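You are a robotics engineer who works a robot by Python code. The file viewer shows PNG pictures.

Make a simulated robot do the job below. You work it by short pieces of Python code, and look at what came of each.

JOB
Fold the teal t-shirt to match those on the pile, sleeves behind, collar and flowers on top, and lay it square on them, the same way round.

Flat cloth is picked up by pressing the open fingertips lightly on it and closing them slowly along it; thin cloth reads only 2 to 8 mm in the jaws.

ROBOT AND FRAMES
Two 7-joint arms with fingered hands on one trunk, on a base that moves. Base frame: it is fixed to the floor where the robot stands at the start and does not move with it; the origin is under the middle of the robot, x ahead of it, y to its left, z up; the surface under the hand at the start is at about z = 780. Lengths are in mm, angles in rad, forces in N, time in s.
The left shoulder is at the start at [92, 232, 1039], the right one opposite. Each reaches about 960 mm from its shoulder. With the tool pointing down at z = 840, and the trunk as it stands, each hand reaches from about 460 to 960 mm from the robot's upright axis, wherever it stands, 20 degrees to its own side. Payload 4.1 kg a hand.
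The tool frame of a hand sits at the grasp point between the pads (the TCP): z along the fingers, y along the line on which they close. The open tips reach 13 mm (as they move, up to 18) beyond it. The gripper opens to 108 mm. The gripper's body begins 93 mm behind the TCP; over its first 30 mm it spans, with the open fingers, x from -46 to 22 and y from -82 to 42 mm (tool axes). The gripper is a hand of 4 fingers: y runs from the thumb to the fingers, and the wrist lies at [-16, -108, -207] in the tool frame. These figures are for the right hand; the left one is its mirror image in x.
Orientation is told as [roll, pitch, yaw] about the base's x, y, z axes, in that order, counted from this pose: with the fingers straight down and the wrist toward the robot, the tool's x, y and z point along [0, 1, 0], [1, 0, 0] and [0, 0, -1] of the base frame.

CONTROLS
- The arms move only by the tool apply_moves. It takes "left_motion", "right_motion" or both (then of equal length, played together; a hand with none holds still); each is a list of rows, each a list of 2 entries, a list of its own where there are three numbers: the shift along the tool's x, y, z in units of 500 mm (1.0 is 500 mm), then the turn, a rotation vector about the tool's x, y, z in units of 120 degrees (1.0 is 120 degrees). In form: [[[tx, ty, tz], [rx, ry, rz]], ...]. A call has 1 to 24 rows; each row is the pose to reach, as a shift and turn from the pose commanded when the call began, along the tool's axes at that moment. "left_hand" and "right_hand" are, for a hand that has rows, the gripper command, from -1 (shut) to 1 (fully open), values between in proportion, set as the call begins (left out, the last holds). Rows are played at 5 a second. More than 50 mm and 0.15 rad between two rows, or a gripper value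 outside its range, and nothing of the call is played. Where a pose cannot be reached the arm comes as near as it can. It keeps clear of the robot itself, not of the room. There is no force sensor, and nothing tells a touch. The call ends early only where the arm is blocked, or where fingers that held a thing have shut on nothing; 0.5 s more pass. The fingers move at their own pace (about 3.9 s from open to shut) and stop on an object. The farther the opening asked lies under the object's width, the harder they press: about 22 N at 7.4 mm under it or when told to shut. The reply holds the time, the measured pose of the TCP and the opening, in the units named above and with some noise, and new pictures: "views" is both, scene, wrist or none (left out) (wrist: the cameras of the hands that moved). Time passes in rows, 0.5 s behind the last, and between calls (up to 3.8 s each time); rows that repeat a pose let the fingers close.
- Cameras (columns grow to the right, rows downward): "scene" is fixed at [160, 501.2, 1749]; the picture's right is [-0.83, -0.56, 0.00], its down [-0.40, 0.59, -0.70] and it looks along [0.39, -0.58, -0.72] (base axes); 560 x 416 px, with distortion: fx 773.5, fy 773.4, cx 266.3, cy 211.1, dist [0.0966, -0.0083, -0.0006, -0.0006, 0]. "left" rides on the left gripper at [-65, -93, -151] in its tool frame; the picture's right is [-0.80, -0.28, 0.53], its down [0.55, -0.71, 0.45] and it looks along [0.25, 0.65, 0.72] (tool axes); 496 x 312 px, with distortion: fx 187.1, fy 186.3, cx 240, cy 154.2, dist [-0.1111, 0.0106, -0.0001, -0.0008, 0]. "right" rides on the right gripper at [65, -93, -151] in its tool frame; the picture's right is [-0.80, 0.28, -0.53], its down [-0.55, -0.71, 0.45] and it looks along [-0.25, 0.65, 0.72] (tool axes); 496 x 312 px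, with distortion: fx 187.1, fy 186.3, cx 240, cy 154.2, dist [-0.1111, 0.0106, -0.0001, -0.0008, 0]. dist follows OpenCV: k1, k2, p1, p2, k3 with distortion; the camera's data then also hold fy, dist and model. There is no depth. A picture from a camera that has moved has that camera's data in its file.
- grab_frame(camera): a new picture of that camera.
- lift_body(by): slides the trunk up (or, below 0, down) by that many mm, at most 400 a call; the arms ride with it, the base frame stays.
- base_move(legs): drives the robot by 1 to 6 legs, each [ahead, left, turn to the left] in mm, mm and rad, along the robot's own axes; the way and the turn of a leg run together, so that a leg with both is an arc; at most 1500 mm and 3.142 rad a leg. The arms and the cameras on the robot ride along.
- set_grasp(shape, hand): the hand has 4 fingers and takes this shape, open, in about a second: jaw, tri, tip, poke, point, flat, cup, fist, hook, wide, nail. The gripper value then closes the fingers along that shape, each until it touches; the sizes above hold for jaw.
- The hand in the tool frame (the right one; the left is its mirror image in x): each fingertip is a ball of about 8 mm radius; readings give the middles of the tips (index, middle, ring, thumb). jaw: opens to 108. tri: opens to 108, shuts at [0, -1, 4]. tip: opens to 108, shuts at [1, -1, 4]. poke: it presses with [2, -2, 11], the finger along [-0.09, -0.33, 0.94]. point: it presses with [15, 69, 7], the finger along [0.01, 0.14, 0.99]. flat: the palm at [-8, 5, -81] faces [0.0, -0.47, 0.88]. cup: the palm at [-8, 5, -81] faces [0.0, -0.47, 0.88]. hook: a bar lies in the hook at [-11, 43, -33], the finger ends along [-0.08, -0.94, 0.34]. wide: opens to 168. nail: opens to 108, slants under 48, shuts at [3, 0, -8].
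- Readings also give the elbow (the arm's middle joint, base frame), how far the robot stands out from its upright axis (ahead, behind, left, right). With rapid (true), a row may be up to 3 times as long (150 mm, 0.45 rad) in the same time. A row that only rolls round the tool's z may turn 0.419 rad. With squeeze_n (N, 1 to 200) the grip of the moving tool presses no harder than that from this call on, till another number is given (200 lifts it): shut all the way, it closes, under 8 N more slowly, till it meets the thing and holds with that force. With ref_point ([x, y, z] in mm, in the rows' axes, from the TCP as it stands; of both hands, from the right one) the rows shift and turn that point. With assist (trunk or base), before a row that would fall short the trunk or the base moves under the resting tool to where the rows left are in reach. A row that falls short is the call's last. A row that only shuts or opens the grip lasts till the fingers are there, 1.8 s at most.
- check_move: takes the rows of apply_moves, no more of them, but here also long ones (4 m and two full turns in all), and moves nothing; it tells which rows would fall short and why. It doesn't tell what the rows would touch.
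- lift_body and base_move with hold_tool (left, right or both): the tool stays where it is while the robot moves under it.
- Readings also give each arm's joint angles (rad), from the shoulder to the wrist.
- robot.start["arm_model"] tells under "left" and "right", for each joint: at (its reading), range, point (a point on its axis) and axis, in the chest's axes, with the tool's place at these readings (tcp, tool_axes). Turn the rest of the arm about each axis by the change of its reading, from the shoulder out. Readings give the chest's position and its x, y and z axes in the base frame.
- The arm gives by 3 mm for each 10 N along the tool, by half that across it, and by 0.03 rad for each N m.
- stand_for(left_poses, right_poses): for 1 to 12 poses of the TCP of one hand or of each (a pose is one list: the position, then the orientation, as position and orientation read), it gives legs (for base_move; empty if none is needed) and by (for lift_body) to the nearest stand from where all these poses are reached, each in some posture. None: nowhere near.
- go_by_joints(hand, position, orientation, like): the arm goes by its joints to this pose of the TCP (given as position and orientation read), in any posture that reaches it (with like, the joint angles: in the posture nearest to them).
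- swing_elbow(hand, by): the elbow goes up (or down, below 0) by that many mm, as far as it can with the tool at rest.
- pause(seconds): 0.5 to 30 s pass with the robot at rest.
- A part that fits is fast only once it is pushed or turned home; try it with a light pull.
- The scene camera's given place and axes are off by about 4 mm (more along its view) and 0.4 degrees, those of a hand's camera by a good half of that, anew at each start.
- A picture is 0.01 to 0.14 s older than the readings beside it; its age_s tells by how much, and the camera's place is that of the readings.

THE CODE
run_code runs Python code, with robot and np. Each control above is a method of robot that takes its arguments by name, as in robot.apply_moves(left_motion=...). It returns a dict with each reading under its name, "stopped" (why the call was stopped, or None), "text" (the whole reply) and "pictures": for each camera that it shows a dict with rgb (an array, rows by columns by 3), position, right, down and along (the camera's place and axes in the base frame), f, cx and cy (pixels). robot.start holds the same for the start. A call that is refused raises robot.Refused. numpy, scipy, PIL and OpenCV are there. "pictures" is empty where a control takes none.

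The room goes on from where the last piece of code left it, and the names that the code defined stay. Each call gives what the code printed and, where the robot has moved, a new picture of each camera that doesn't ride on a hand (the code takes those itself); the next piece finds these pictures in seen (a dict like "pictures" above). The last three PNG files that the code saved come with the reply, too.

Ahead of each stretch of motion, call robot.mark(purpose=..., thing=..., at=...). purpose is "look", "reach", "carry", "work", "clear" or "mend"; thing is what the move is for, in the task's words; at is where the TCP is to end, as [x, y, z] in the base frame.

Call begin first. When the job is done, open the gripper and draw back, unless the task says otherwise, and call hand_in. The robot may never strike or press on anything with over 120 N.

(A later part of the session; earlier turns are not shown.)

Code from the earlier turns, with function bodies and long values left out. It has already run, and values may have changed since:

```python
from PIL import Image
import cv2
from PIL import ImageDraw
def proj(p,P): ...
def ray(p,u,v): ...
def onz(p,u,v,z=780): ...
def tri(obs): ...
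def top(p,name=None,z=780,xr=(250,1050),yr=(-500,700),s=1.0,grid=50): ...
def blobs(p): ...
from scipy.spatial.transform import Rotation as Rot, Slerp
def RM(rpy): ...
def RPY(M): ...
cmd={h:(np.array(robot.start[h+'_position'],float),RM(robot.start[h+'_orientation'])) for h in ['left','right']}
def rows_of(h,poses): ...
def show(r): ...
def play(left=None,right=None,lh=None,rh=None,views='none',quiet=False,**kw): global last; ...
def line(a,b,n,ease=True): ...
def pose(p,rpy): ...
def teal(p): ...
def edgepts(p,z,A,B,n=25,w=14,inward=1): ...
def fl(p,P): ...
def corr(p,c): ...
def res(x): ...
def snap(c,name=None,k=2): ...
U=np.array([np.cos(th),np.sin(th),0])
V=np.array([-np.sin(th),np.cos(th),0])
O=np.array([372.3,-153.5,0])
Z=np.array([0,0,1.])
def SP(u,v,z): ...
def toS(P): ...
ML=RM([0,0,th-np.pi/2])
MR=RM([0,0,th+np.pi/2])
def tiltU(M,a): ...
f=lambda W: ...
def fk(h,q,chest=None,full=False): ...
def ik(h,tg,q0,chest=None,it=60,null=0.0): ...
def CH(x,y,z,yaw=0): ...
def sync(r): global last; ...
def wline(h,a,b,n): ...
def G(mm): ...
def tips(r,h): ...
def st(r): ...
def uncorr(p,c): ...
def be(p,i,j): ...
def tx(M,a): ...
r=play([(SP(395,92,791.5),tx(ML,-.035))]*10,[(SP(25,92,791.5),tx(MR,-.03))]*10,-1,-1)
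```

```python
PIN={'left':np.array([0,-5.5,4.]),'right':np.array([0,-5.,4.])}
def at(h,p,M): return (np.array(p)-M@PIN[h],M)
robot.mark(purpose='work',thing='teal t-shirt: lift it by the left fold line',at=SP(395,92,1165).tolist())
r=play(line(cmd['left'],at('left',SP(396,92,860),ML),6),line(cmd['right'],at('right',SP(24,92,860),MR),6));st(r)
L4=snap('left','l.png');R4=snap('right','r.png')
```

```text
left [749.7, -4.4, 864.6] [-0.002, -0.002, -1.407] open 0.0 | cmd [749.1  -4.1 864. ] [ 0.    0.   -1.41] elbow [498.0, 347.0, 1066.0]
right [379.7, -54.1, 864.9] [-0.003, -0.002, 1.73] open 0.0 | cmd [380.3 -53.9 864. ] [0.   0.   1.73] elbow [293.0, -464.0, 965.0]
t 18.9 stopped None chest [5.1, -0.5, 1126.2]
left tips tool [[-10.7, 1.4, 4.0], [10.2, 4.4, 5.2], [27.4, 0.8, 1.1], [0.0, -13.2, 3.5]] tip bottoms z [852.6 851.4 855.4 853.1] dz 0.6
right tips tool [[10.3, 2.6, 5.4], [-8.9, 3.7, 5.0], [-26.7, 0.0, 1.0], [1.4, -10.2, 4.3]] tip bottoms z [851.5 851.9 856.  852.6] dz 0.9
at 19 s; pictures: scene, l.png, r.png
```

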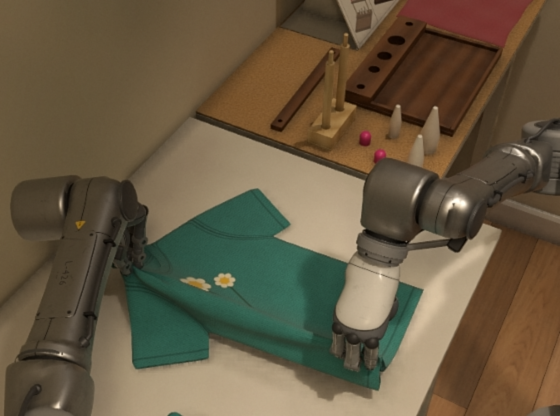

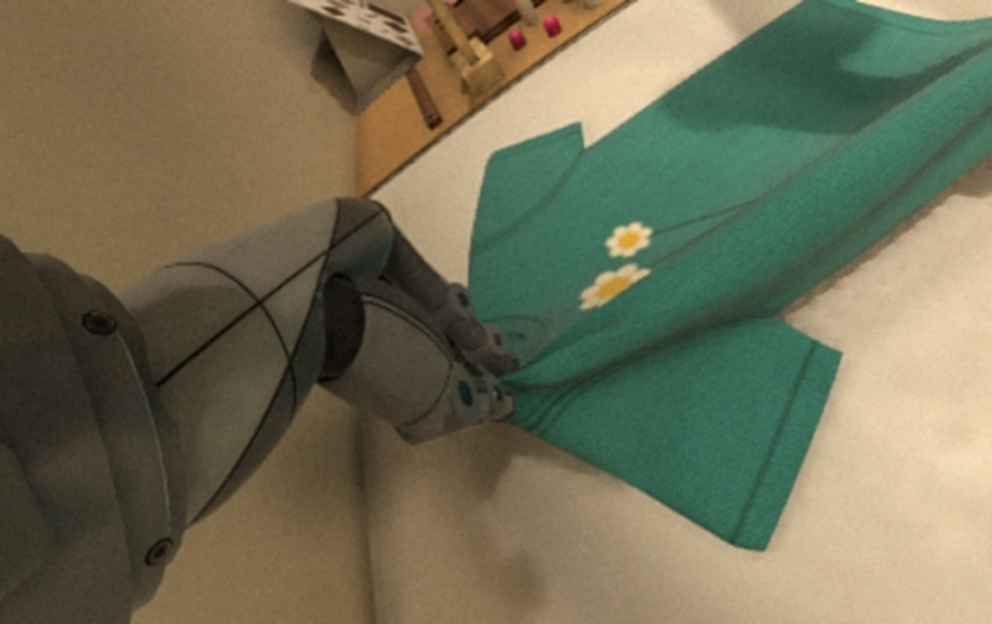

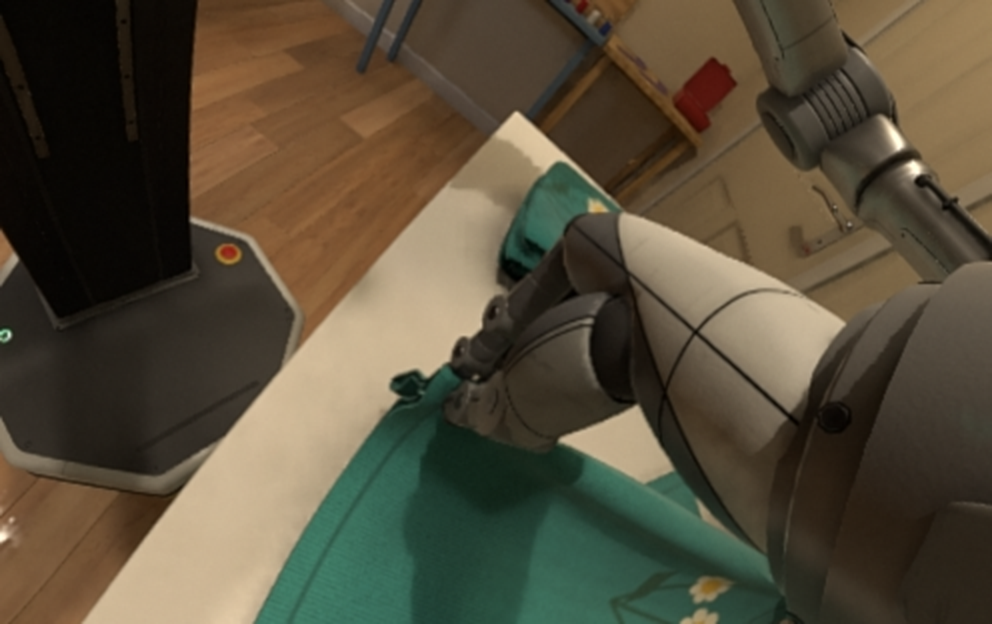

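```python
r=play(line(cmd['left'],at('left',SP(397,92,1135),ML),14),line(cmd['right'],at('right',SP(23,92,1135),MR),14));st(r)
L5=snap('left','l.png');R5=snap('right','r.png');S5=snap('scene','s.png')
```

```text
left [750.2, -4.1, 1139.4] [-0.002, -0.002, -1.407] open 0.0 | cmd [ 750.1   -4.  1139. ] [ 0.    0.   -1.41] elbow [511.0, 318.0, 1209.0]
right [378.9, -54.0, 1139.9] [0.002, 0.002, 1.73] open 0.0 | cmd [ 379.3  -54.1 1139. ] [0.   0.   1.73] elbow [359.0, -441.0, 1162.0]
t 22.3 stopped None chest [5.3, -0.5, 1130.1]
left tips tool [[-10.7, 1.4, 4.0], [10.2, 4.4, 5.2], [27.4, 0.8, 1.1], [0.0, -13.2, 3.5]] tip bottoms z [1127.4 1126.2 1130.2 1127.9] dz 0.4
right tips tool [[10.3, 2.6, 5.4], [-8.9, 3.7, 5.0], [-26.7, 0.0, 1.0], [1.4, -10.2, 4.3]] tip bottoms z [1126.5 1126.9 1130.8 1127.6] dz 0.9
at 23 s; pictures: scene, l.png, r.png, s.png
```

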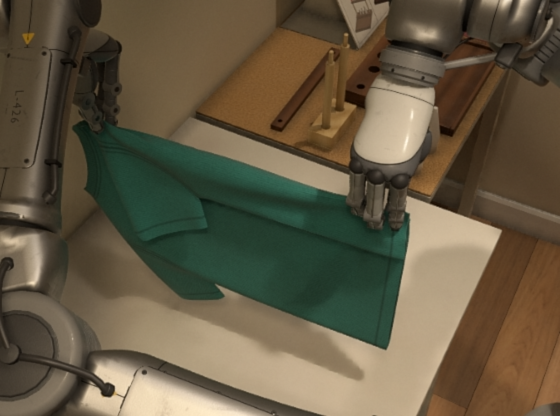

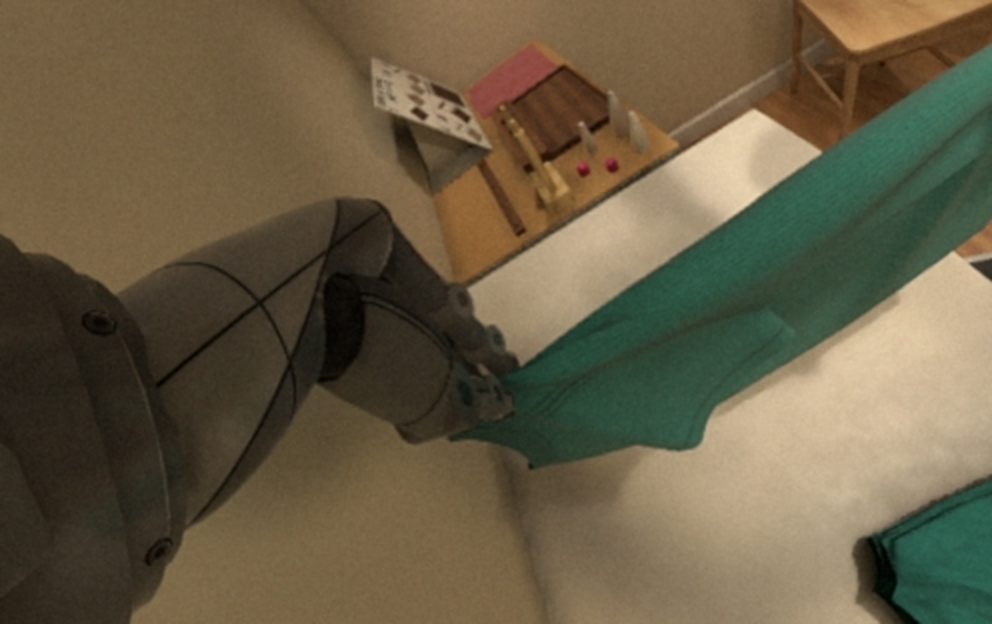

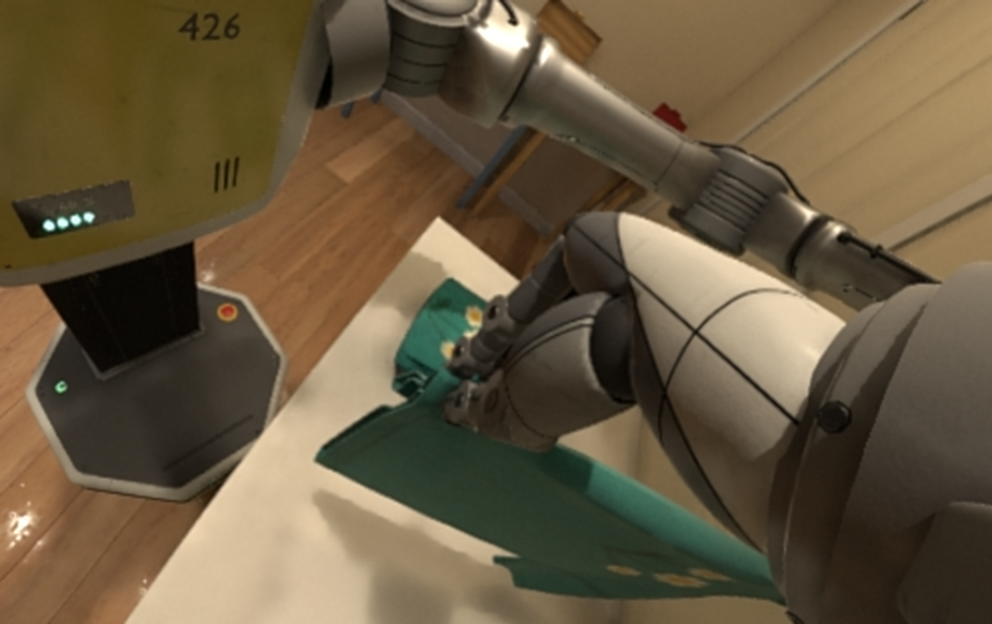

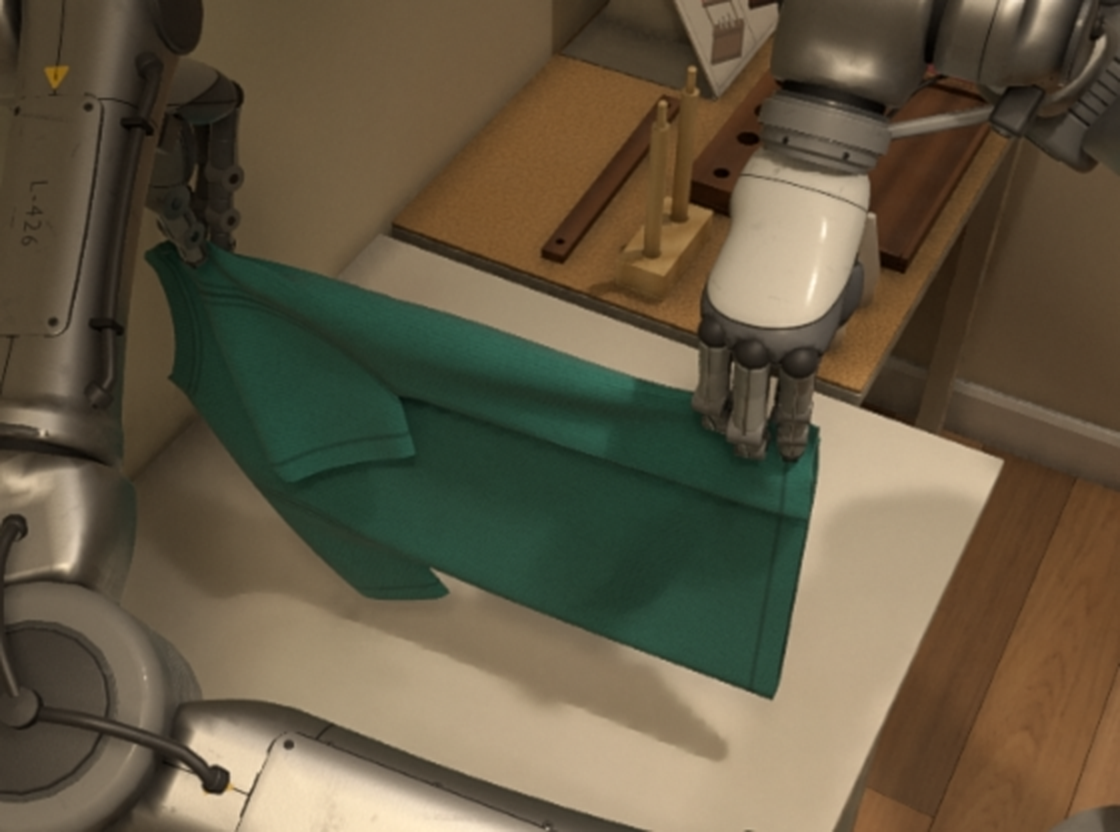

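```python
def onv(p,uu,vv,v):
    d=ray(p,uu,vv);t=(v-(p['position']-O)@V)/(d@V);X=p['position']+d*t;return np.r_[toS(X),X[2]]
def T(obs):
    X,e=tri(obs);return np.r_[toS(X),X[2]],np.round(e,1)
print('hem corner R',T([(S5,386.5,348.5),(R5,157.5,230)]))
print('sleeve lower tip R',T([(S5,223.5,297),(R5,246,278.5)]))
print('sleeve upper tip R',T([(S5,184,298.5),(R5,257,292.5)]))
print('collar tip R',T([(S5,84,188.5),(L5,265,233.5)]))
print('collar tip L',T([(S5,72,127),(L5,224,218.5)]))
print('sleeve up tip L',T([(S5,145,240),(L5,350,222)]))
print('sleeve low tip L',T([(S5,207,227.5),(L5,397,166)]))
print('armpit L',T([(S5,199,198.5),(L5,386,156)]))
for n,uv in dict(hemL=(404,260),hemR=(386.5,348.5),slup=(145,240),sllow=(207,227.5),armL=(199,198.5),armR=(215,284),ridge=(250,166)).items(): print(n,onv(S5,*uv,92))
# side view
us=np.arange(480,-40,-.5);zs=np.arange(1200,760,-.5);UU,ZZ=np.meshgrid(us,zs)
uv=np.nan_to_num(proj(S5,O+UU[...,None]*U+92*V+ZZ[...,None]*Z)).astype(np.float32)
I=Image.fromarray(cv2.remap(S5['rgb'],uv[...,0],uv[...,1],cv2.INTER_CUBIC));d=ImageDraw.Draw(I,'RGBA')
for u in range(0,480,50):d.line([(480-u)*2,0,(480-u)*2,900],fill=(255,255,255,60));d.text(((480-u)*2,2),str(u))
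for z in range(800,1200,50):d.line([0,(1200-z)*2,1100,(1200-z)*2],fill=(255,255,255,60));d.text((2,(1200-z)*2),str(z))
I.save('a.png')
```

```text
hem corner R (array([ -0.54,  83.29, 884.36]), array([0.5, 0.5]))
sleeve lower tip R (array([248.23,  74.91, 849.15]), array([0.4, 0.4]))
sleeve upper tip R (array([329.25,  61.48, 790.67]), array([4.1, 4.1]))
collar tip R (array([ 442.83,   96.91, 1009.57]), array([0.5, 0.5]))
collar tip L (array([ 442.96,   92.35, 1114.4 ]), array([0.2, 0.2]))
sleeve up tip L (array([325.97, 134.72, 997.18]), array([0.1, 0.1]))
sleeve low tip L (array([ 243.65,  113.09, 1037.29]), array([0.3, 0.3]))
armpit L (array([ 257.32,  106.79, 1075.62]), array([2.2, 2.2]))
hemL [  -3.08   92.   1074.77]
hemR [ -2.57  92.   896.92]
slup [359.38  92.   938.53]
sllow [ 256.21   92.   1011.31]
armL [ 264.51   92.   1061.27]
armR [250.5   92.   897.09]
ridge [ 191.65   92.   1145.16]
at 23 s; pictures: a.png
```

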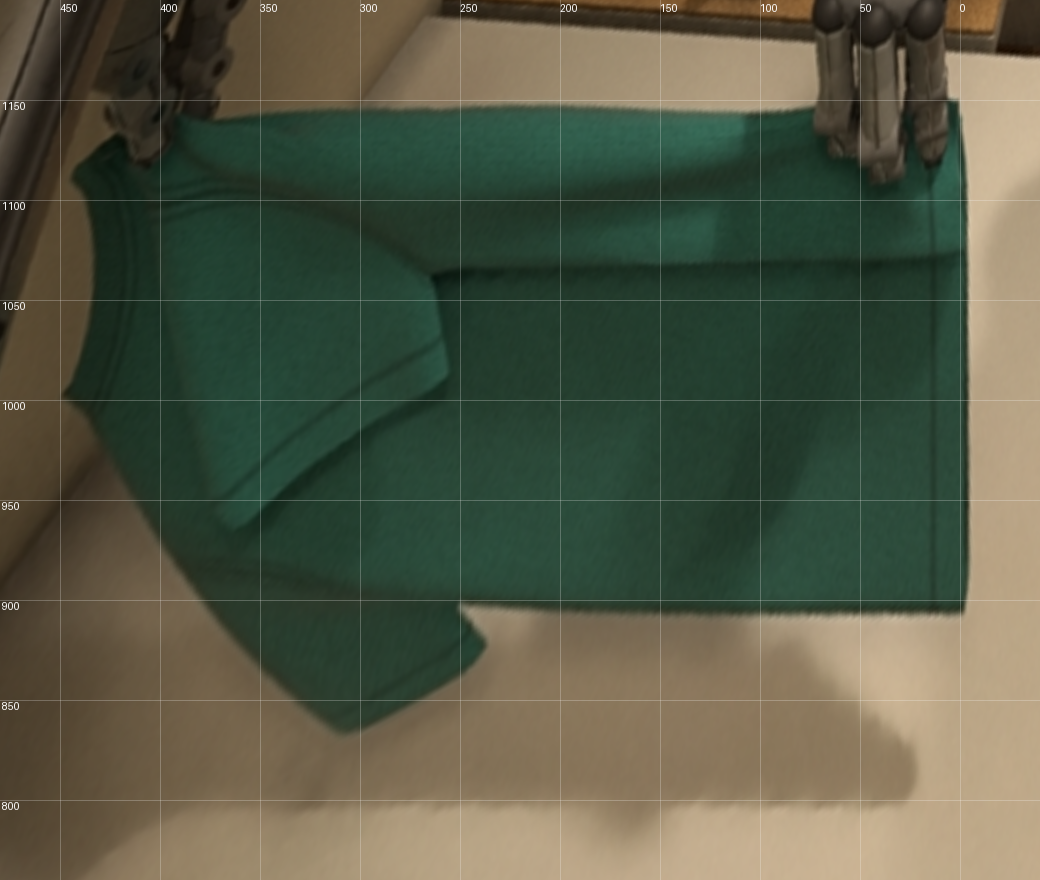

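```python
from scipy.interpolate import CubicSpline, PchipInterpolator
def spl(W,n,ease=.5):
    W=np.array(W,float);s=np.r_[0,np.cumsum(np.linalg.norm(np.diff(W,axis=0),axis=1))];f=PchipInterpolator(s/s[-1],W)
    t=np.arange(1,n+1)/n;t=(1-ease)*t+ease*(3*t*t-2*t**3);return f(t)
robot.mark(purpose='work',thing='teal t-shirt: lay the right sleeve and side down to fold them behind',at=SP(395,-70,945).tolist())
W=spl([[92,1135],[150,1142],[180,1136],[150,1123],[70,1100]],14)
r=play([at('left',SP(397,v,z),ML) for v,z in W],[at('right',SP(23,v,z+5*(i+1)/14),MR) for i,(v,z) in enumerate(W)])
L6=snap('left','l.png');R6=snap('right','r.png');S6=snap('scene','s.png')
```

```text
left [754.2, -26.0, 1104.3] [-0.002, -0.002, -1.407] open 0.0 | cmd [ 753.7  -25.7 1104. ] [ 0.    0.   -1.41] elbow [517.0, 308.0, 1190.1]
right [382.2, -75.8, 1109.3] [0.002, 0.0, 1.73] open 0.0 | cmd [ 382.9  -75.8 1109. ] [0.   0.   1.73] elbow [346.0, -463.0, 1136.0]
t 26.4 stopped None chest [5.5, -0.9, 1125.1]
at 29 s; pictures: scene, l.png, r.png, s.png
```

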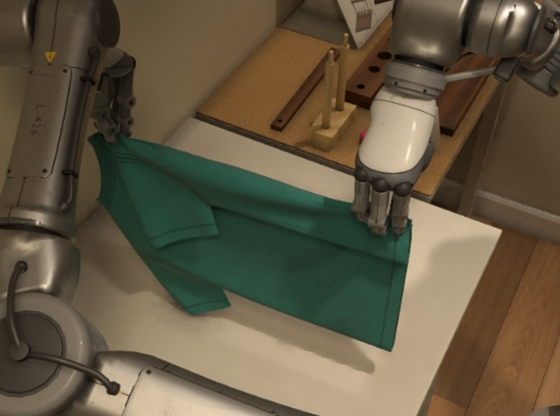

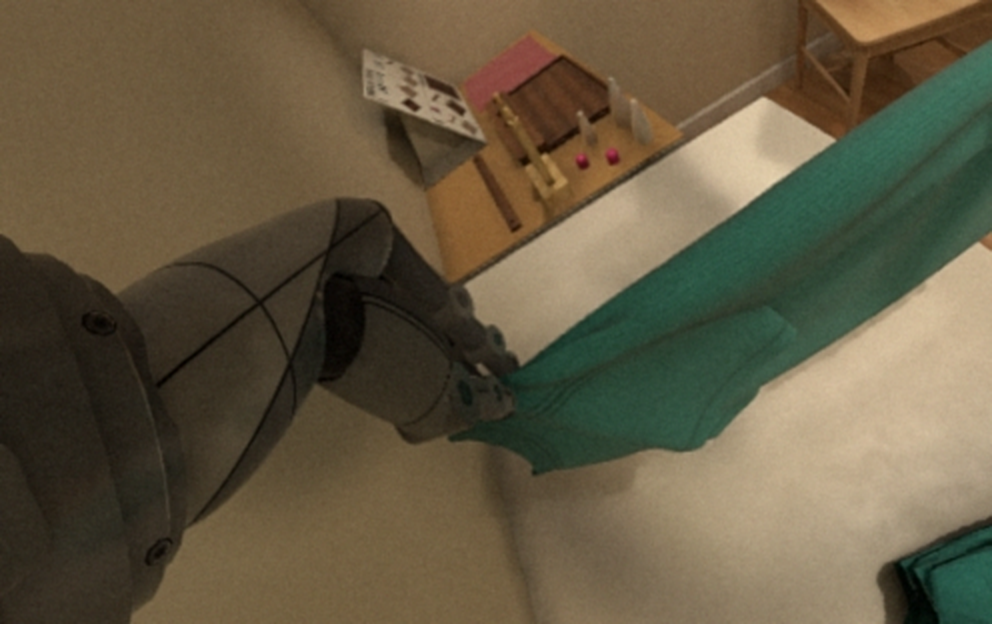

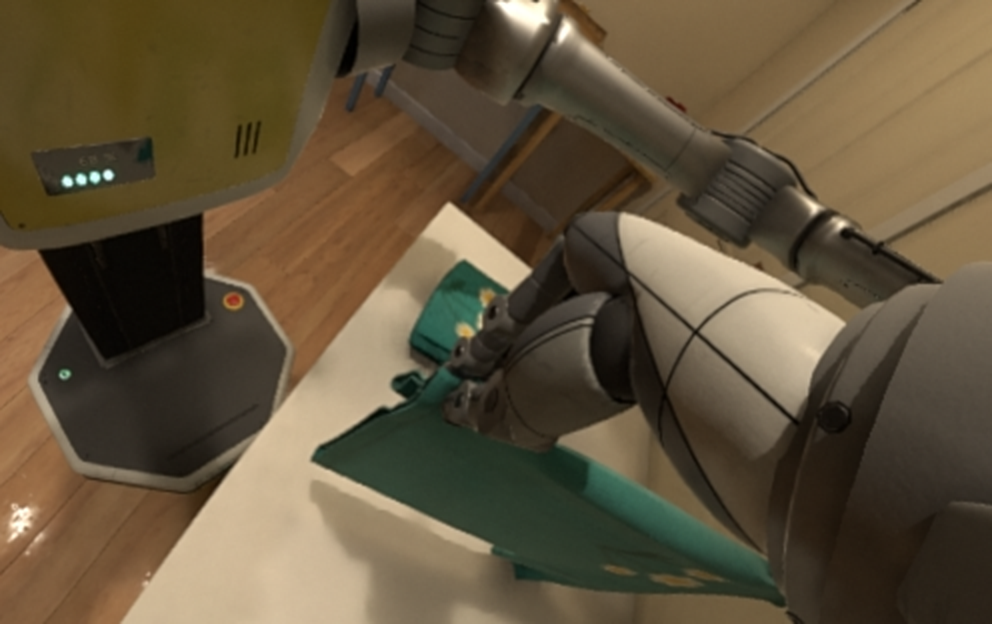

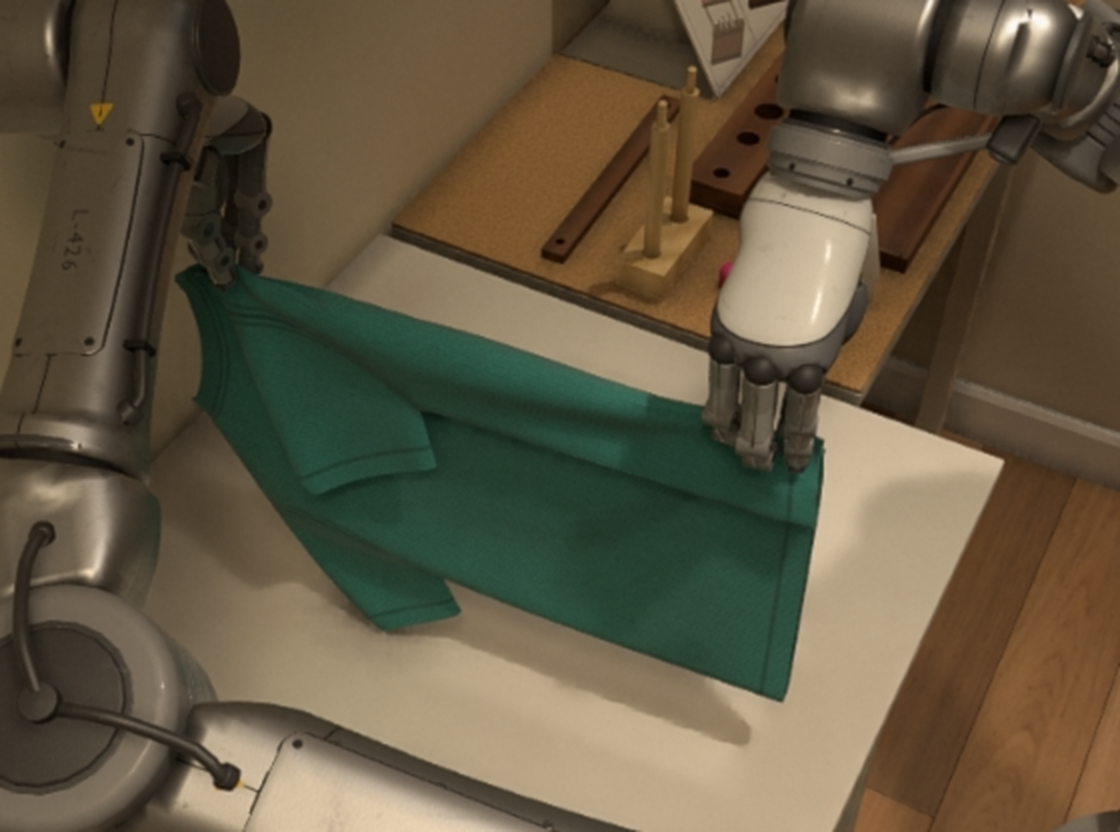

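```python
def zoom(p,box,k,name=None,gain=1.0):
    a=np.clip(p['rgb'][box[1]:box[3],box[0]:box[2]]*gain,0,255).astype(np.uint8)
    I=Image.fromarray(a).resize((a.shape[1]*k,a.shape[0]*k),Image.BICUBIC)
    if name:I.save(name)
    return I
def avg(c,n=4):
    ps=[snap(c) for i in range(n)];q=dict(ps[0]);q['rgb']=np.mean([p['rgb'] for p in ps],0).round().astype(np.uint8)
    return q
S6=avg('scene');R6=avg('right')
zoom(S6,(140,250,260,330),8,'a.png',1.6);zoom(R6,(220,250,320,310),10,'b.png',2)
print(T([(S6,229.5,306),(R6,245,275.5)]));print(onz(S6,192,315,784),toS(onz(S6,192,315,784)),toS(onz(R6,258,289,784)))
```

```text
(array([247.78,  60.03, 810.66]), array([0.9, 0.9]))
[656.27 -23.36 784.  ] [301.26  82.54] [317.05  44.95]
at 29 s; pictures: a.png, b.png
```

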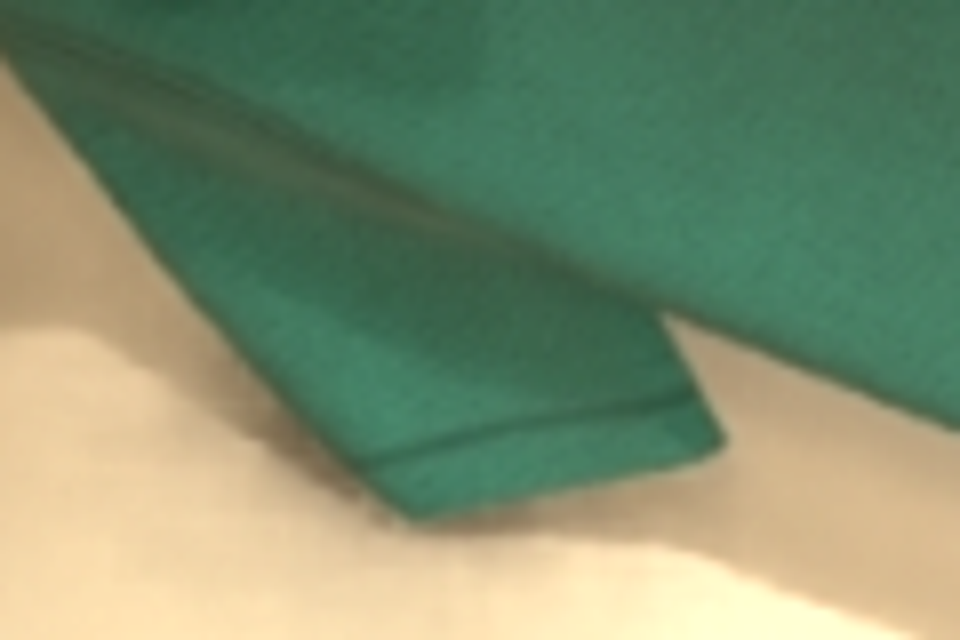

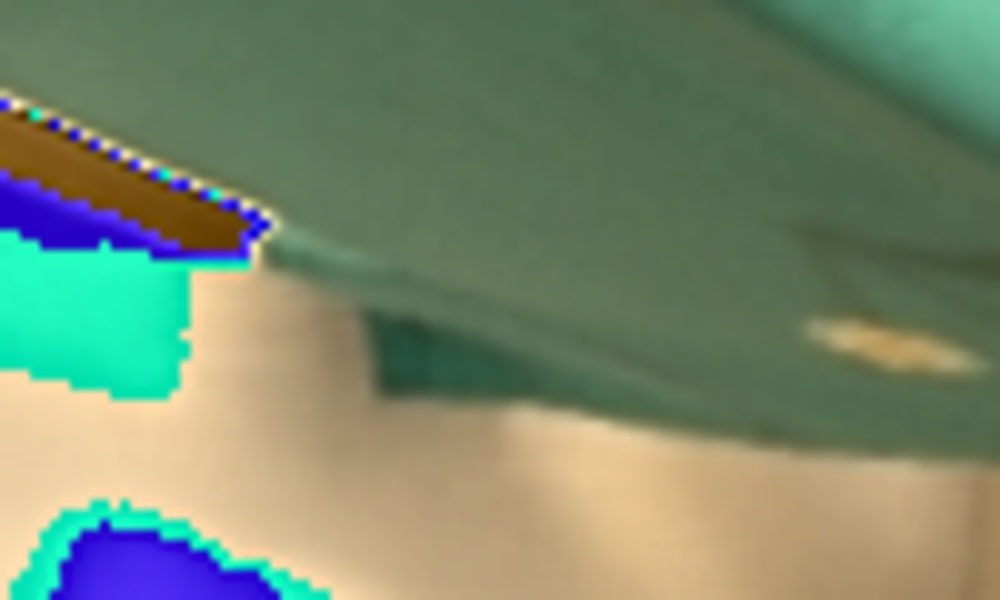

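```python
def zoom(p,box,k,name=None,gain=1.0):
    a=np.clip(p['rgb'][box[1]:box[3],box[0]:box[2]].astype(float)*gain,0,255).astype(np.uint8)
    I=Image.fromarray(a).resize((a.shape[1]*k,a.shape[0]*k),Image.BICUBIC)
    if name:I.save(name)
    return I
robot.mark(purpose='mend',thing='teal t-shirt: lay the right sleeve tip flat',at=SP(395,72,1078).tolist())
W=[(82,1116),(108,1130),(145,1137),(187,1136),(147,1109),(104,1086),(72,1078)]
r=play([at('left',SP(397,v,z),ML) for v,z in W],[at('right',SP(23,v,z+5+10*max(0,i-3)/3),MR) for i,(v,z) in enumerate(W)])
R6=snap('right','r.png');S6=snap('scene','s.png')
```

```text
left [752.6, -24.2, 1083.2] [-0.003, 0.0, -1.407] open 0.0 | cmd [ 753.3  -23.7 1082. ] [ 0.    0.   -1.41] elbow [516.0, 315.0, 1179.0]
right [381.5, -73.5, 1097.4] [-0.002, -0.003, 1.731] open 0.0 | cmd [ 382.6  -73.8 1097. ] [0.   0.   1.73] elbow [344.0, -466.0, 1131.0]
t 30.6 stopped None chest [5.1, -0.8, 1126.8]
at 32 s; pictures: scene, r.png, s.png
```

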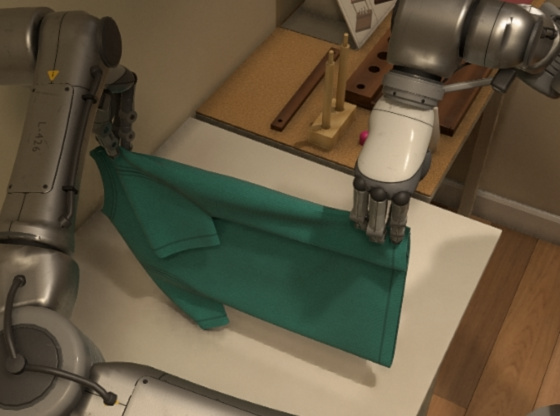

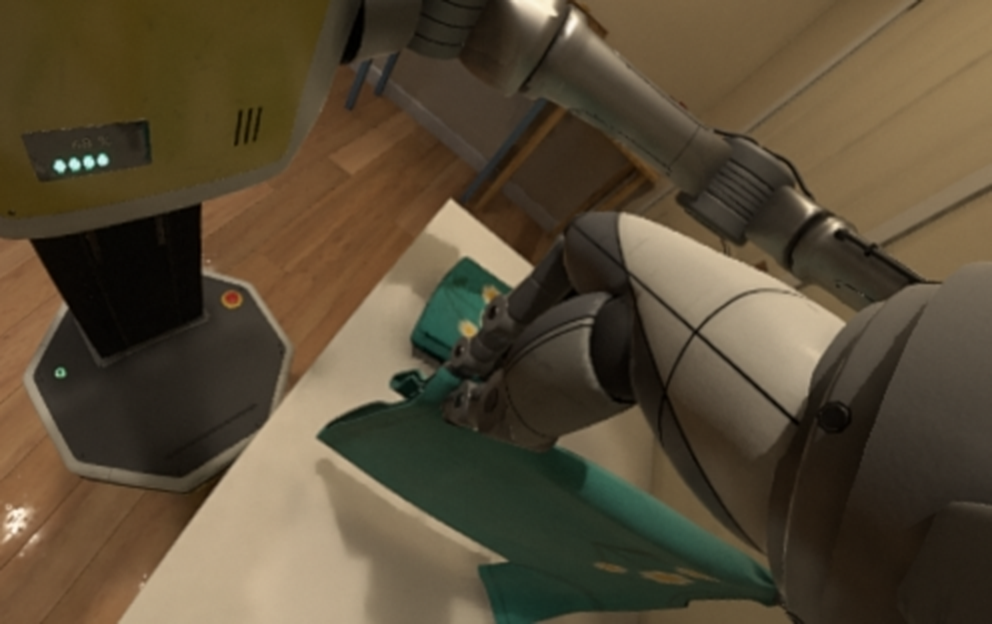

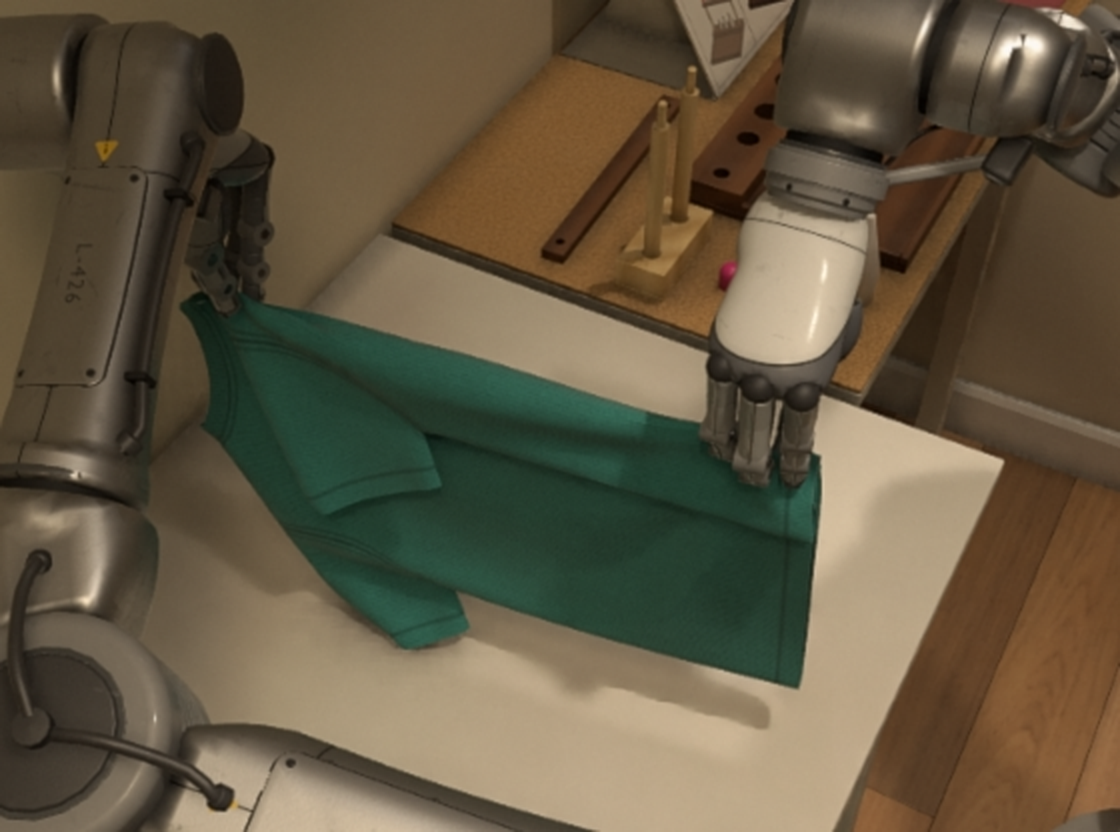

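```python
S6=avg('scene');R6=avg('right');L6=avg('left')
zoom(S6,(80,130,420,380),3,'a.png',1.4);zoom(R6,(140,170,400,312),4,'b.png',1.6);zoom(L6,(200,100,496,280),4,'c.png',1.5)
```

```text
at 34 s; pictures: a.png, b.png, c.png
```

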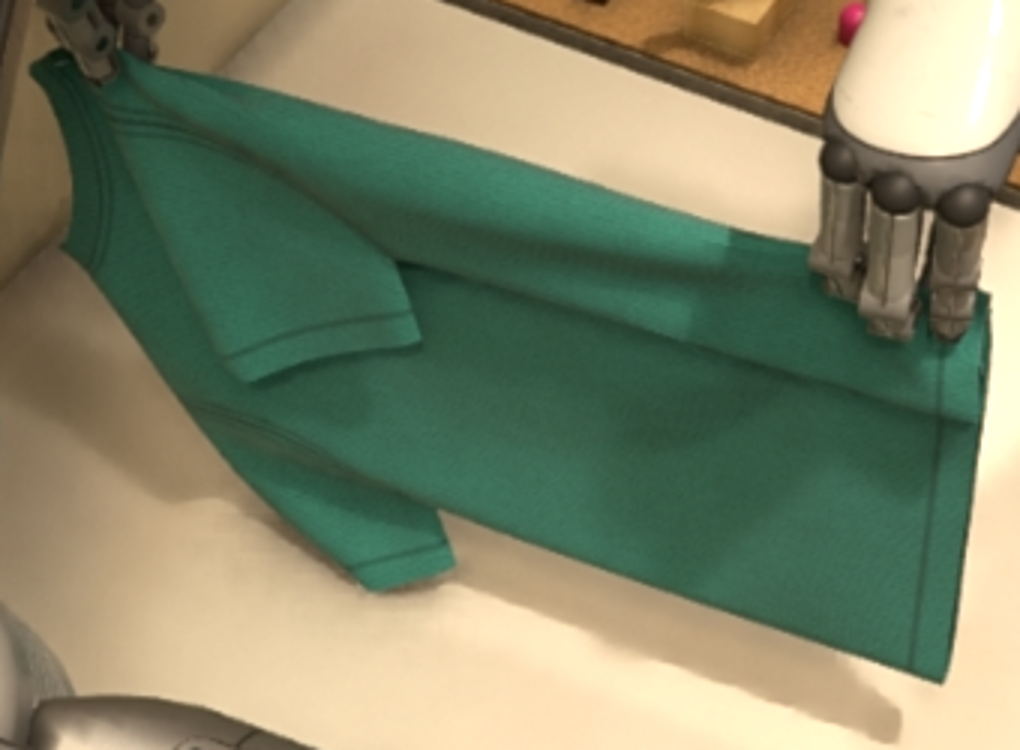

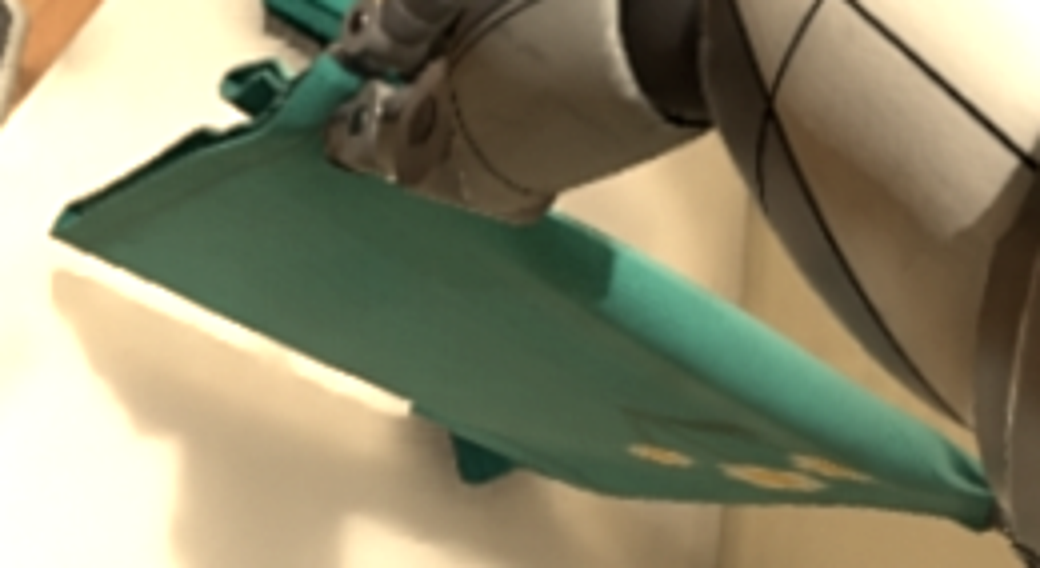

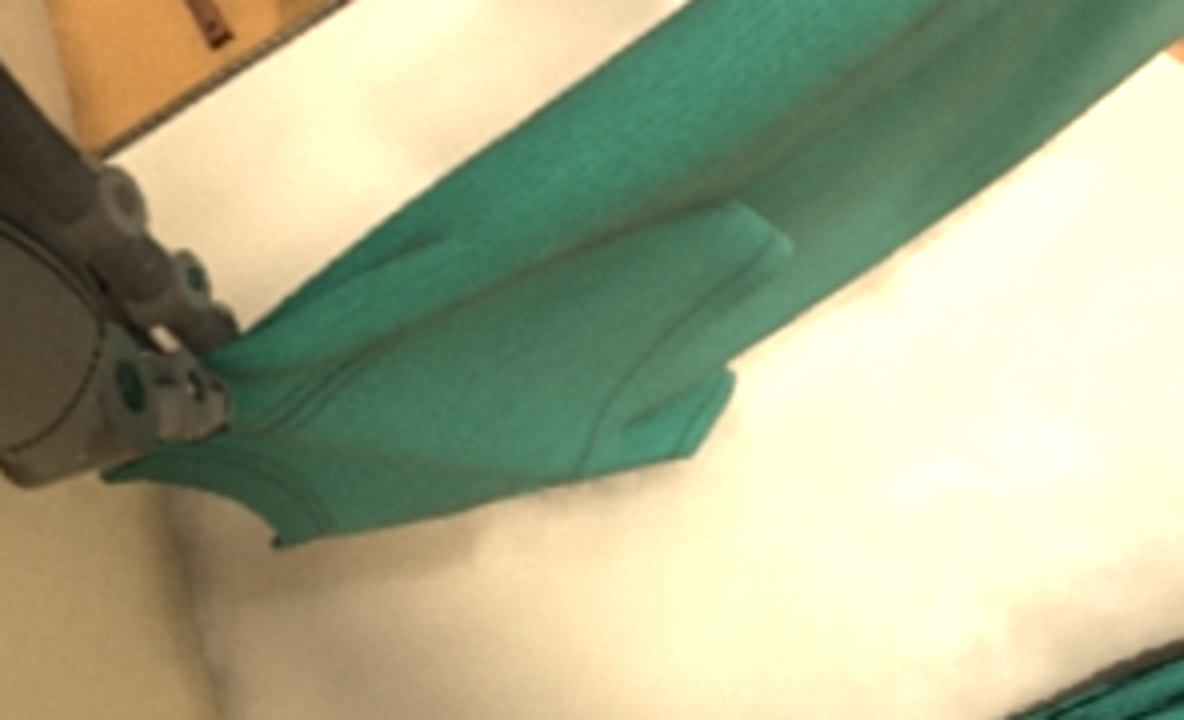

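```python
import time,os,shutil
print(os.cpu_count(), shutil.which('gcc'), shutil.which('cc'))
import scipy;print(scipy.__version__,np.__version__)
print(toS(onz(R6,257,290.5,784)),T([(S6,203,326.5),(L6,373,214)]),T([(S6,231,319),(L6,383.5,193.5)]))
print('hem',T([(S6,394.5,357.5),(R6,152.5,228.5)]))
```

```text
2 None None
1.16.1 2.3.5
[307.76  41.72] (array([273.82,  98.14, 789.56]), array([0.5, 0.5])) (array([236.11,  77.46, 804.76]), array([0.2, 0.2]))
hem (array([ -9.62,  61.95, 840.03]), array([0.8, 0.8]))
at 34 s; pictures: none, as the robot has not moved
```

```python
src='''
import numpy as np, scipy.sparse as sp
from scipy.spatial import Delaunay, cKDTree
import cv2
from PIL import Image, ImageDraw
half=[(0,166),(262,166),(247,206),(338,261),(408,141),(436,66),(449,54),(437,28),(434,0)]
OUT=np.array(half+[(u,-v) for u,v in half[-2::-1]],float)
def mesh(h=14):
    B=[]
    for a,b in zip(OUT,np.roll(OUT,-1,0)):
        n=max(1,int(round(np.linalg.norm(b-a)/h)));B+=[a+(b-a)*i/n for i in range(n)]
    C=OUT.astype(np.float32);P=[]
    for j in range(-25,26):
        for i in range(40):
            p=((i+.5*(j%2))*h,j*h*.866)
            if cv2.pointPolygonTest(C,p,True)>.6*h:P.append(p)
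    nb=len(B);P=np.array(B+P)
    for it in range(4):
        T=Delaunay(P).simplices;c=P[T].mean(1)
        T=T[[cv2.pointPolygonTest(C,tuple(x),True)>1 for x in c]]
        E=np.unique(np.sort(np.r_[T[:,:2],T[:,1:],T[:,::2]],1),axis=0)
        if it<3:
            A=sp.coo_matrix((np.ones(len(E)),E.T),shape=(len(P),)*2);A=(A+A.T).tocsr();P[nb:]=(A@P/np.array(A.sum(1)))[nb:]
    a=P[T[:,1]]-P[T[:,0]];b=P[T[:,2]]-P[T[:,0]];s=a[:,0]*b[:,1]-a[:,1]*b[:,0];T[s<0]=T[s<0][:,::-1]
    return P,T,E,np.abs(s)/2
P,T,E,AR=mesh();n=len(P);m=AR.sum()/n
D=sp.coo_matrix((np.r_[np.ones(len(E)),-np.ones(len(E))],(np.r_[np.arange(len(E)),np.arange(len(E))],np.r_[E[:,0],E[:,1]]))).tocsr();DT=D.T.tocsr()
L0=np.linalg.norm(D@P,axis=1)
ed={}
for ti,t in enumerate(T):
    for k in range(3):ed.setdefault(tuple(sorted((t[k],t[(k+1)%3]))),[]).append((t[(k+2)%3],ti))
def cot(a,b):return a@b/abs(a[0]*b[1]-a[1]*b[0])
r,c,w=[],[],[];k=0
for (i,j),o in ed.items():
    if len(o)<2:continue
    (a,ta),(b,tb)=o;e0=P[j]-P[i]
    c1=cot(e0,P[a]-P[i]);c2=cot(e0,P[b]-P[i]);c3=cot(-e0,P[a]-P[j]);c4=cot(-e0,P[b]-P[j])
    w+=list(np.array([c3+c4,c1+c2,-c1-c3,-c2-c4])*np.sqrt(1/(AR[ta]+AR[tb])));r+=[k]*4;c+=[i,j,a,b];k+=1
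K=sp.coo_matrix((w,(r,c))).tocsr();Q=(K.T@K).tocsr()/m
TC=sp.coo_matrix((np.ones(3*len(T))/3,(np.repeat(np.arange(len(T)),3),T.ravel()))).tocsr();PC=TC@P
def vid(u,v):return int(np.argmin(np.linalg.norm(P-[u,v],axis=1)))
def dot(a,b):return np.einsum('ij,ij->i',a,b)
class Sim:
    def __init__(s,c=18,mu=.4,muc=.4,damp=.8,th=2.5,air=1.):
        s.X=np.c_[P,np.zeros(n)];s.V=np.zeros((n,3));s.c=c;s.mu=mu;s.muc=muc;s.damp=damp;s.th=th;s.air=air;s.sg={};s.box=None;s.keys=np.zeros(0,np.int64);s.sgn=np.zeros(0)
    def contacts(s):
        X=s.X;C=TC@X;N=np.cross(X[T[:,1]]-X[T[:,0]],X[T[:,2]]-X[T[:,0]]);N/=np.linalg.norm(N,axis=1)[:,None]
        vn=TC.T@N;s.vn=vn/(np.linalg.norm(vn,axis=1)[:,None]+1e-9)
        pr=cKDTree(X).sparse_distance_matrix(cKDTree(C),11.5,output_type='ndarray');i=pr['i'];j=pr['j']
        k=np.linalg.norm(P[i]-PC[j],axis=1)>24;i=i[k];j=j[k]
        s.CM=None
        if len(i)==0:return
        a=X[T[j,0]];e1=X[T[j,1]]-a;e2=X[T[j,2]]-a;q=X[i]-a;d=dot(q,N[j])
        key=i.astype(np.int64)*10000+j;o=np.argsort(key);key=key[o];i=i[o];j=j[o];e1=e1[o];e2=e2[o];q=q[o];d=d[o]
        A,B,Cc,f,g=dot(e1,e1),dot(e1,e2),dot(e2,e2),dot(q,e1),dot(q,e2);det=A*Cc-B*B
        b1=(Cc*f-B*g)/det;b2=(A*g-B*f)/det;W=np.c_[1-b1-b2,b1,b2]
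        k=(W.min(1)>-.12)&(np.abs(d)<s.th+3.5);key=key[k];i=i[k];j=j[k];W=W[k];d=d[k]
        sg=np.sign(d)
        if len(s.keys) and len(key):
            p=np.clip(np.searchsorted(s.keys,key),0,len(s.keys)-1);h=s.keys[p]==key;sg[h]=s.sgn[p[h]]
        s.keys=key;s.sgn=sg
        if len(i)==0:return
        M=len(i);s.CM=sp.csr_matrix((np.c_[np.ones(M),-W].ravel(),np.c_[i,T[j]].ravel(),np.arange(0,4*M+1,4)),shape=(M,n));s.CT=s.CM.T.tocsr();s.CN=N[j]*sg[:,None]
    def run(s,dur,pin=None,damp=None,dt=4e-4):
        B=9810*s.c**3;ks=3e8/m;dm=s.damp if damp is None else damp
        for k in range(int(round(dur/dt))):
            if k%8==0:s.contacts()
            X,V=s.X,s.V
            e=D@X;l=np.sqrt(dot(e,e));e/=l[:,None];dl=l-L0
            f=ks*np.where(dl>0,dl,.12*dl)+90*dot(D@V,e)
            A=-(DT@(e*f[:,None]))-B*(Q@(X+.002*V))-dm*V;A[:,2]-=9810
            vn=dot(V,s.vn);A-=s.vn*(s.air*.004*vn*np.abs(vn))[:,None]
            if s.CM is not None:
                pen=s.th-dot(s.CM@X,s.CN);rv=s.CM@V;rn=dot(rv,s.CN);fn=np.where(pen>0,np.maximum(1e5*np.minimum(pen,4)-80*rn,0),0)
                rt=rv-s.CN*rn[:,None];sp_=np.sqrt(dot(rt,rt))+1e-6
                A+=s.CT@(s.CN*fn[:,None]-rt*np.minimum(s.muc*fn/sp_,450)[:,None])
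            V=V+A*dt
            gz=0 if s.box is None else s.box(X)
            pz=np.maximum(gz-(X[:,2]+V[:,2]*dt),0)/dt;V[:,2]+=pz
            vt=np.hypot(V[:,0],V[:,1])+1e-9;V[:,:2]*=np.maximum(1-s.mu*pz/vt,0)[:,None]
            if pin is not None:
                ids,Y=pin((k+1)*dt);V[ids]=(Y-X[ids])/dt
            s.V=V;s.X=X+V*dt
def render(X,views=('top','end','obl'),S=.9,c=(220,30,120)):
    ims=[]
    for vw in views:
        f=dict(top=(0,0,-1),end=(1,0,-.02),obl=(.3,-.63,-.72),bot=(0,0,1),side=(0,-1,-.02))[vw];f=np.array(f,float);f/=np.linalg.norm(f)
        up=np.array([1,0,0.]) if vw in('top','bot') else np.array([0,0,1.]);r=np.cross(f,up);r/=np.linalg.norm(r);d=np.cross(f,r)
        Y=(X-c)@np.array([r,d,f]).T;I=Image.new('RGB',(int(400*S),int(500*S)) if vw in('top','bot','end') else (int(520*S),int(500*S)),(230,220,200));dr=ImageDraw.Draw(I)
        N=np.cross(X[T[:,1]]-X[T[:,0]],X[T[:,2]]-X[T[:,0]]);N/=np.linalg.norm(N,axis=1)[:,None];fr=N@f;sh=.45+.55*np.abs(N@(f*.8+r*.45+d*.3))
        for t in np.argsort(-Y[T,2].mean(1)):
            col=np.array((30,170,140) if fr[t]<0 else (200,120,60))*sh[t]
            if PC[t,1]>92:col=col+[0,0,90]
            if PC[t,1]<-92:col=col+[50,50,0]
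            dr.polygon([(I.width/2+S*Y[i,0],I.height/2+S*Y[i,1]) for i in T[t]],fill=tuple(int(min(255,x)) for x in col))
        ims.append(np.array(I))
    return np.hstack(ims)
'''
open('cl.py','w').write(src)
import sys,importlib,copy;sys.path.insert(0,'.');import cl;importlib.reload(cl)
print(cl.n)
def grab(s,spots):
    ids=[];loc=[]
    for h,(u,v,du) in enumerate(spots):
        pass
def hang(c,**k):
    s=cl.Sim(c=c,**k)
    s.ids=np.array([cl.vid(397,125),cl.vid(388,59),cl.vid(403,59),cl.vid(28,59),cl.vid(16,125),cl.vid(33,125)]);s.hand=np.array([0,0,0,1,1,1])
    X0=s.X[s.ids].copy();X1=X0.copy();X1[:,1]=92+np.sign(X0[:,1]-92)*4
    s.X[:,2]+=6*np.exp(-((cl.P[:,1]-92)/18)**2)
    s.run(.5,lambda t:(s.ids,X0+(X1-X0)*t/.5),damp=5)
    s.off=X1-np.array([[395,92,0],[25,92,0]])[s.hand];s.off[:,2]=-6
    def pin(t):
        f=min(t/1.3,1);f=3*f*f-2*f**3;return s.ids,X1+np.array([[2,0,346.],[-2,0,346]])[s.hand]*f
    s.run(2.2,pin,damp=6);s.H=np.array([[397,92,352.],[23,92,352]]);return s
KP=dict(Lup=(338,261),Llow=(247,206),hemR=(0,-166),Rlow=(247,-206),Rup=(338,-261),colR=(449,-54),hemL=(0,166))
def rep(s):return {k:(s.X[cl.vid(*p)]+[0,0,783]).round().astype(int).tolist() for k,p in KP.items()}
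t0=time.time();H={}
for c in [14,22]:
    H[c]=hang(c);print(c,rep(H[c]),time.time()-t0)
Image.fromarray(np.vstack([cl.render(H[c].X,c=(220,92,170)) for c in H])).save('a.png')
```

```text
956
14 {'Lup': [349, 98, 985], 'Llow': [253, 102, 1032], 'hemR': [1, 97, 899], 'Rlow': [249, 88, 858], 'Rup': [340, 89, 803], 'colR': [448, 96, 1012], 'hemL': [-1, 100, 1086]} 3.5100741386413574
22 {'Lup': [347, 98, 986], 'Llow': [252, 102, 1033], 'hemR': [2, 77, 899], 'Rlow': [249, 90, 857], 'Rup': [341, 90, 803], 'colR': [449, 85, 1012], 'hemL': [-3, 104, 1088]} 6.855777978897095
at 34 s; pictures: a.png
```

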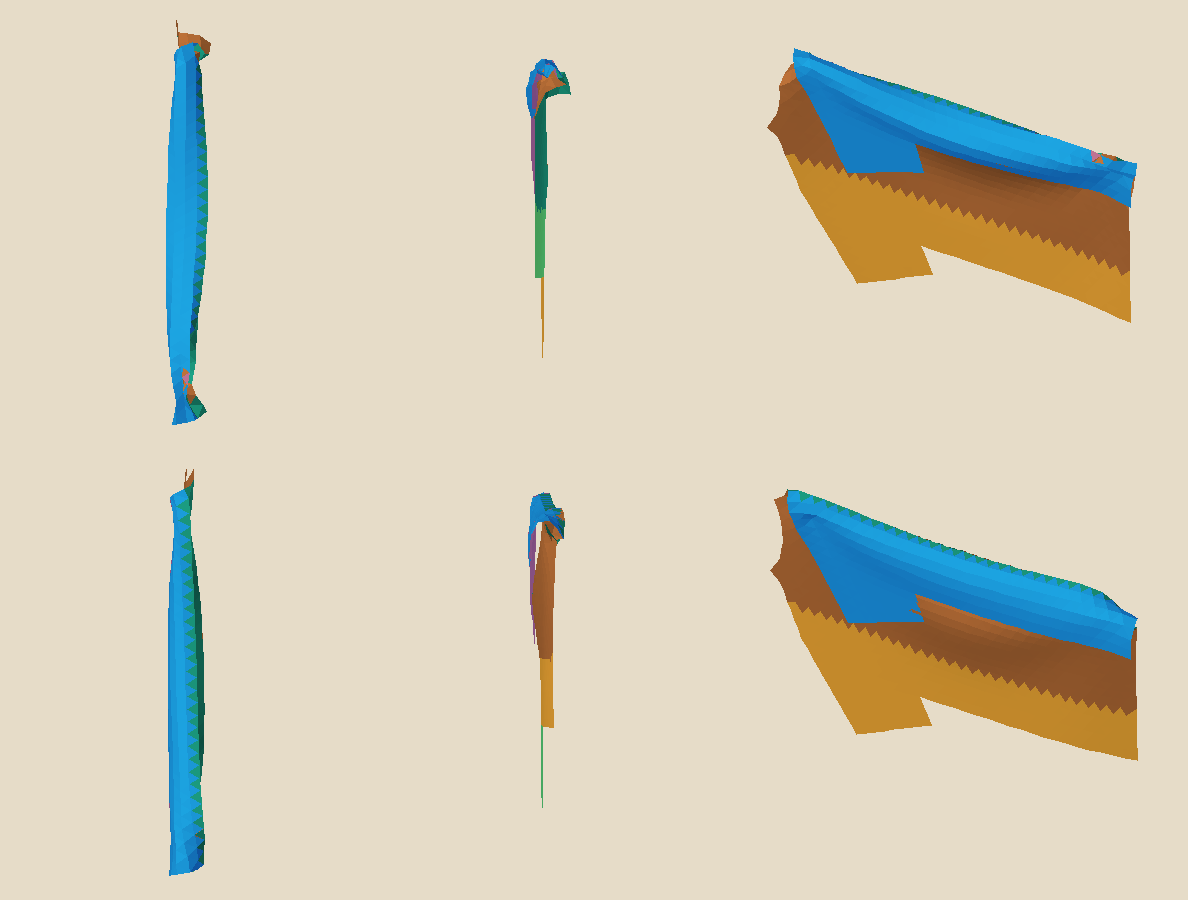

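```python
S7=avg('scene',2);R7=avg('right',2);L7=avg('left',2)
print(np.abs(S7['rgb'].astype(float)-S6['rgb']).max(),np.abs(S7['rgb'].astype(float)-S6['rgb']).mean())
zoom(S7,(80,130,260,340),5,'a.png',1.6);zoom(L7,(210,130,410,250),6,'b.png',1.7);zoom(R7,(140,170,400,312),4,'c.png',1.6)
```

```text
3.0 0.4734918727106227
at 34 s; pictures: a.png, b.png, c.png
```

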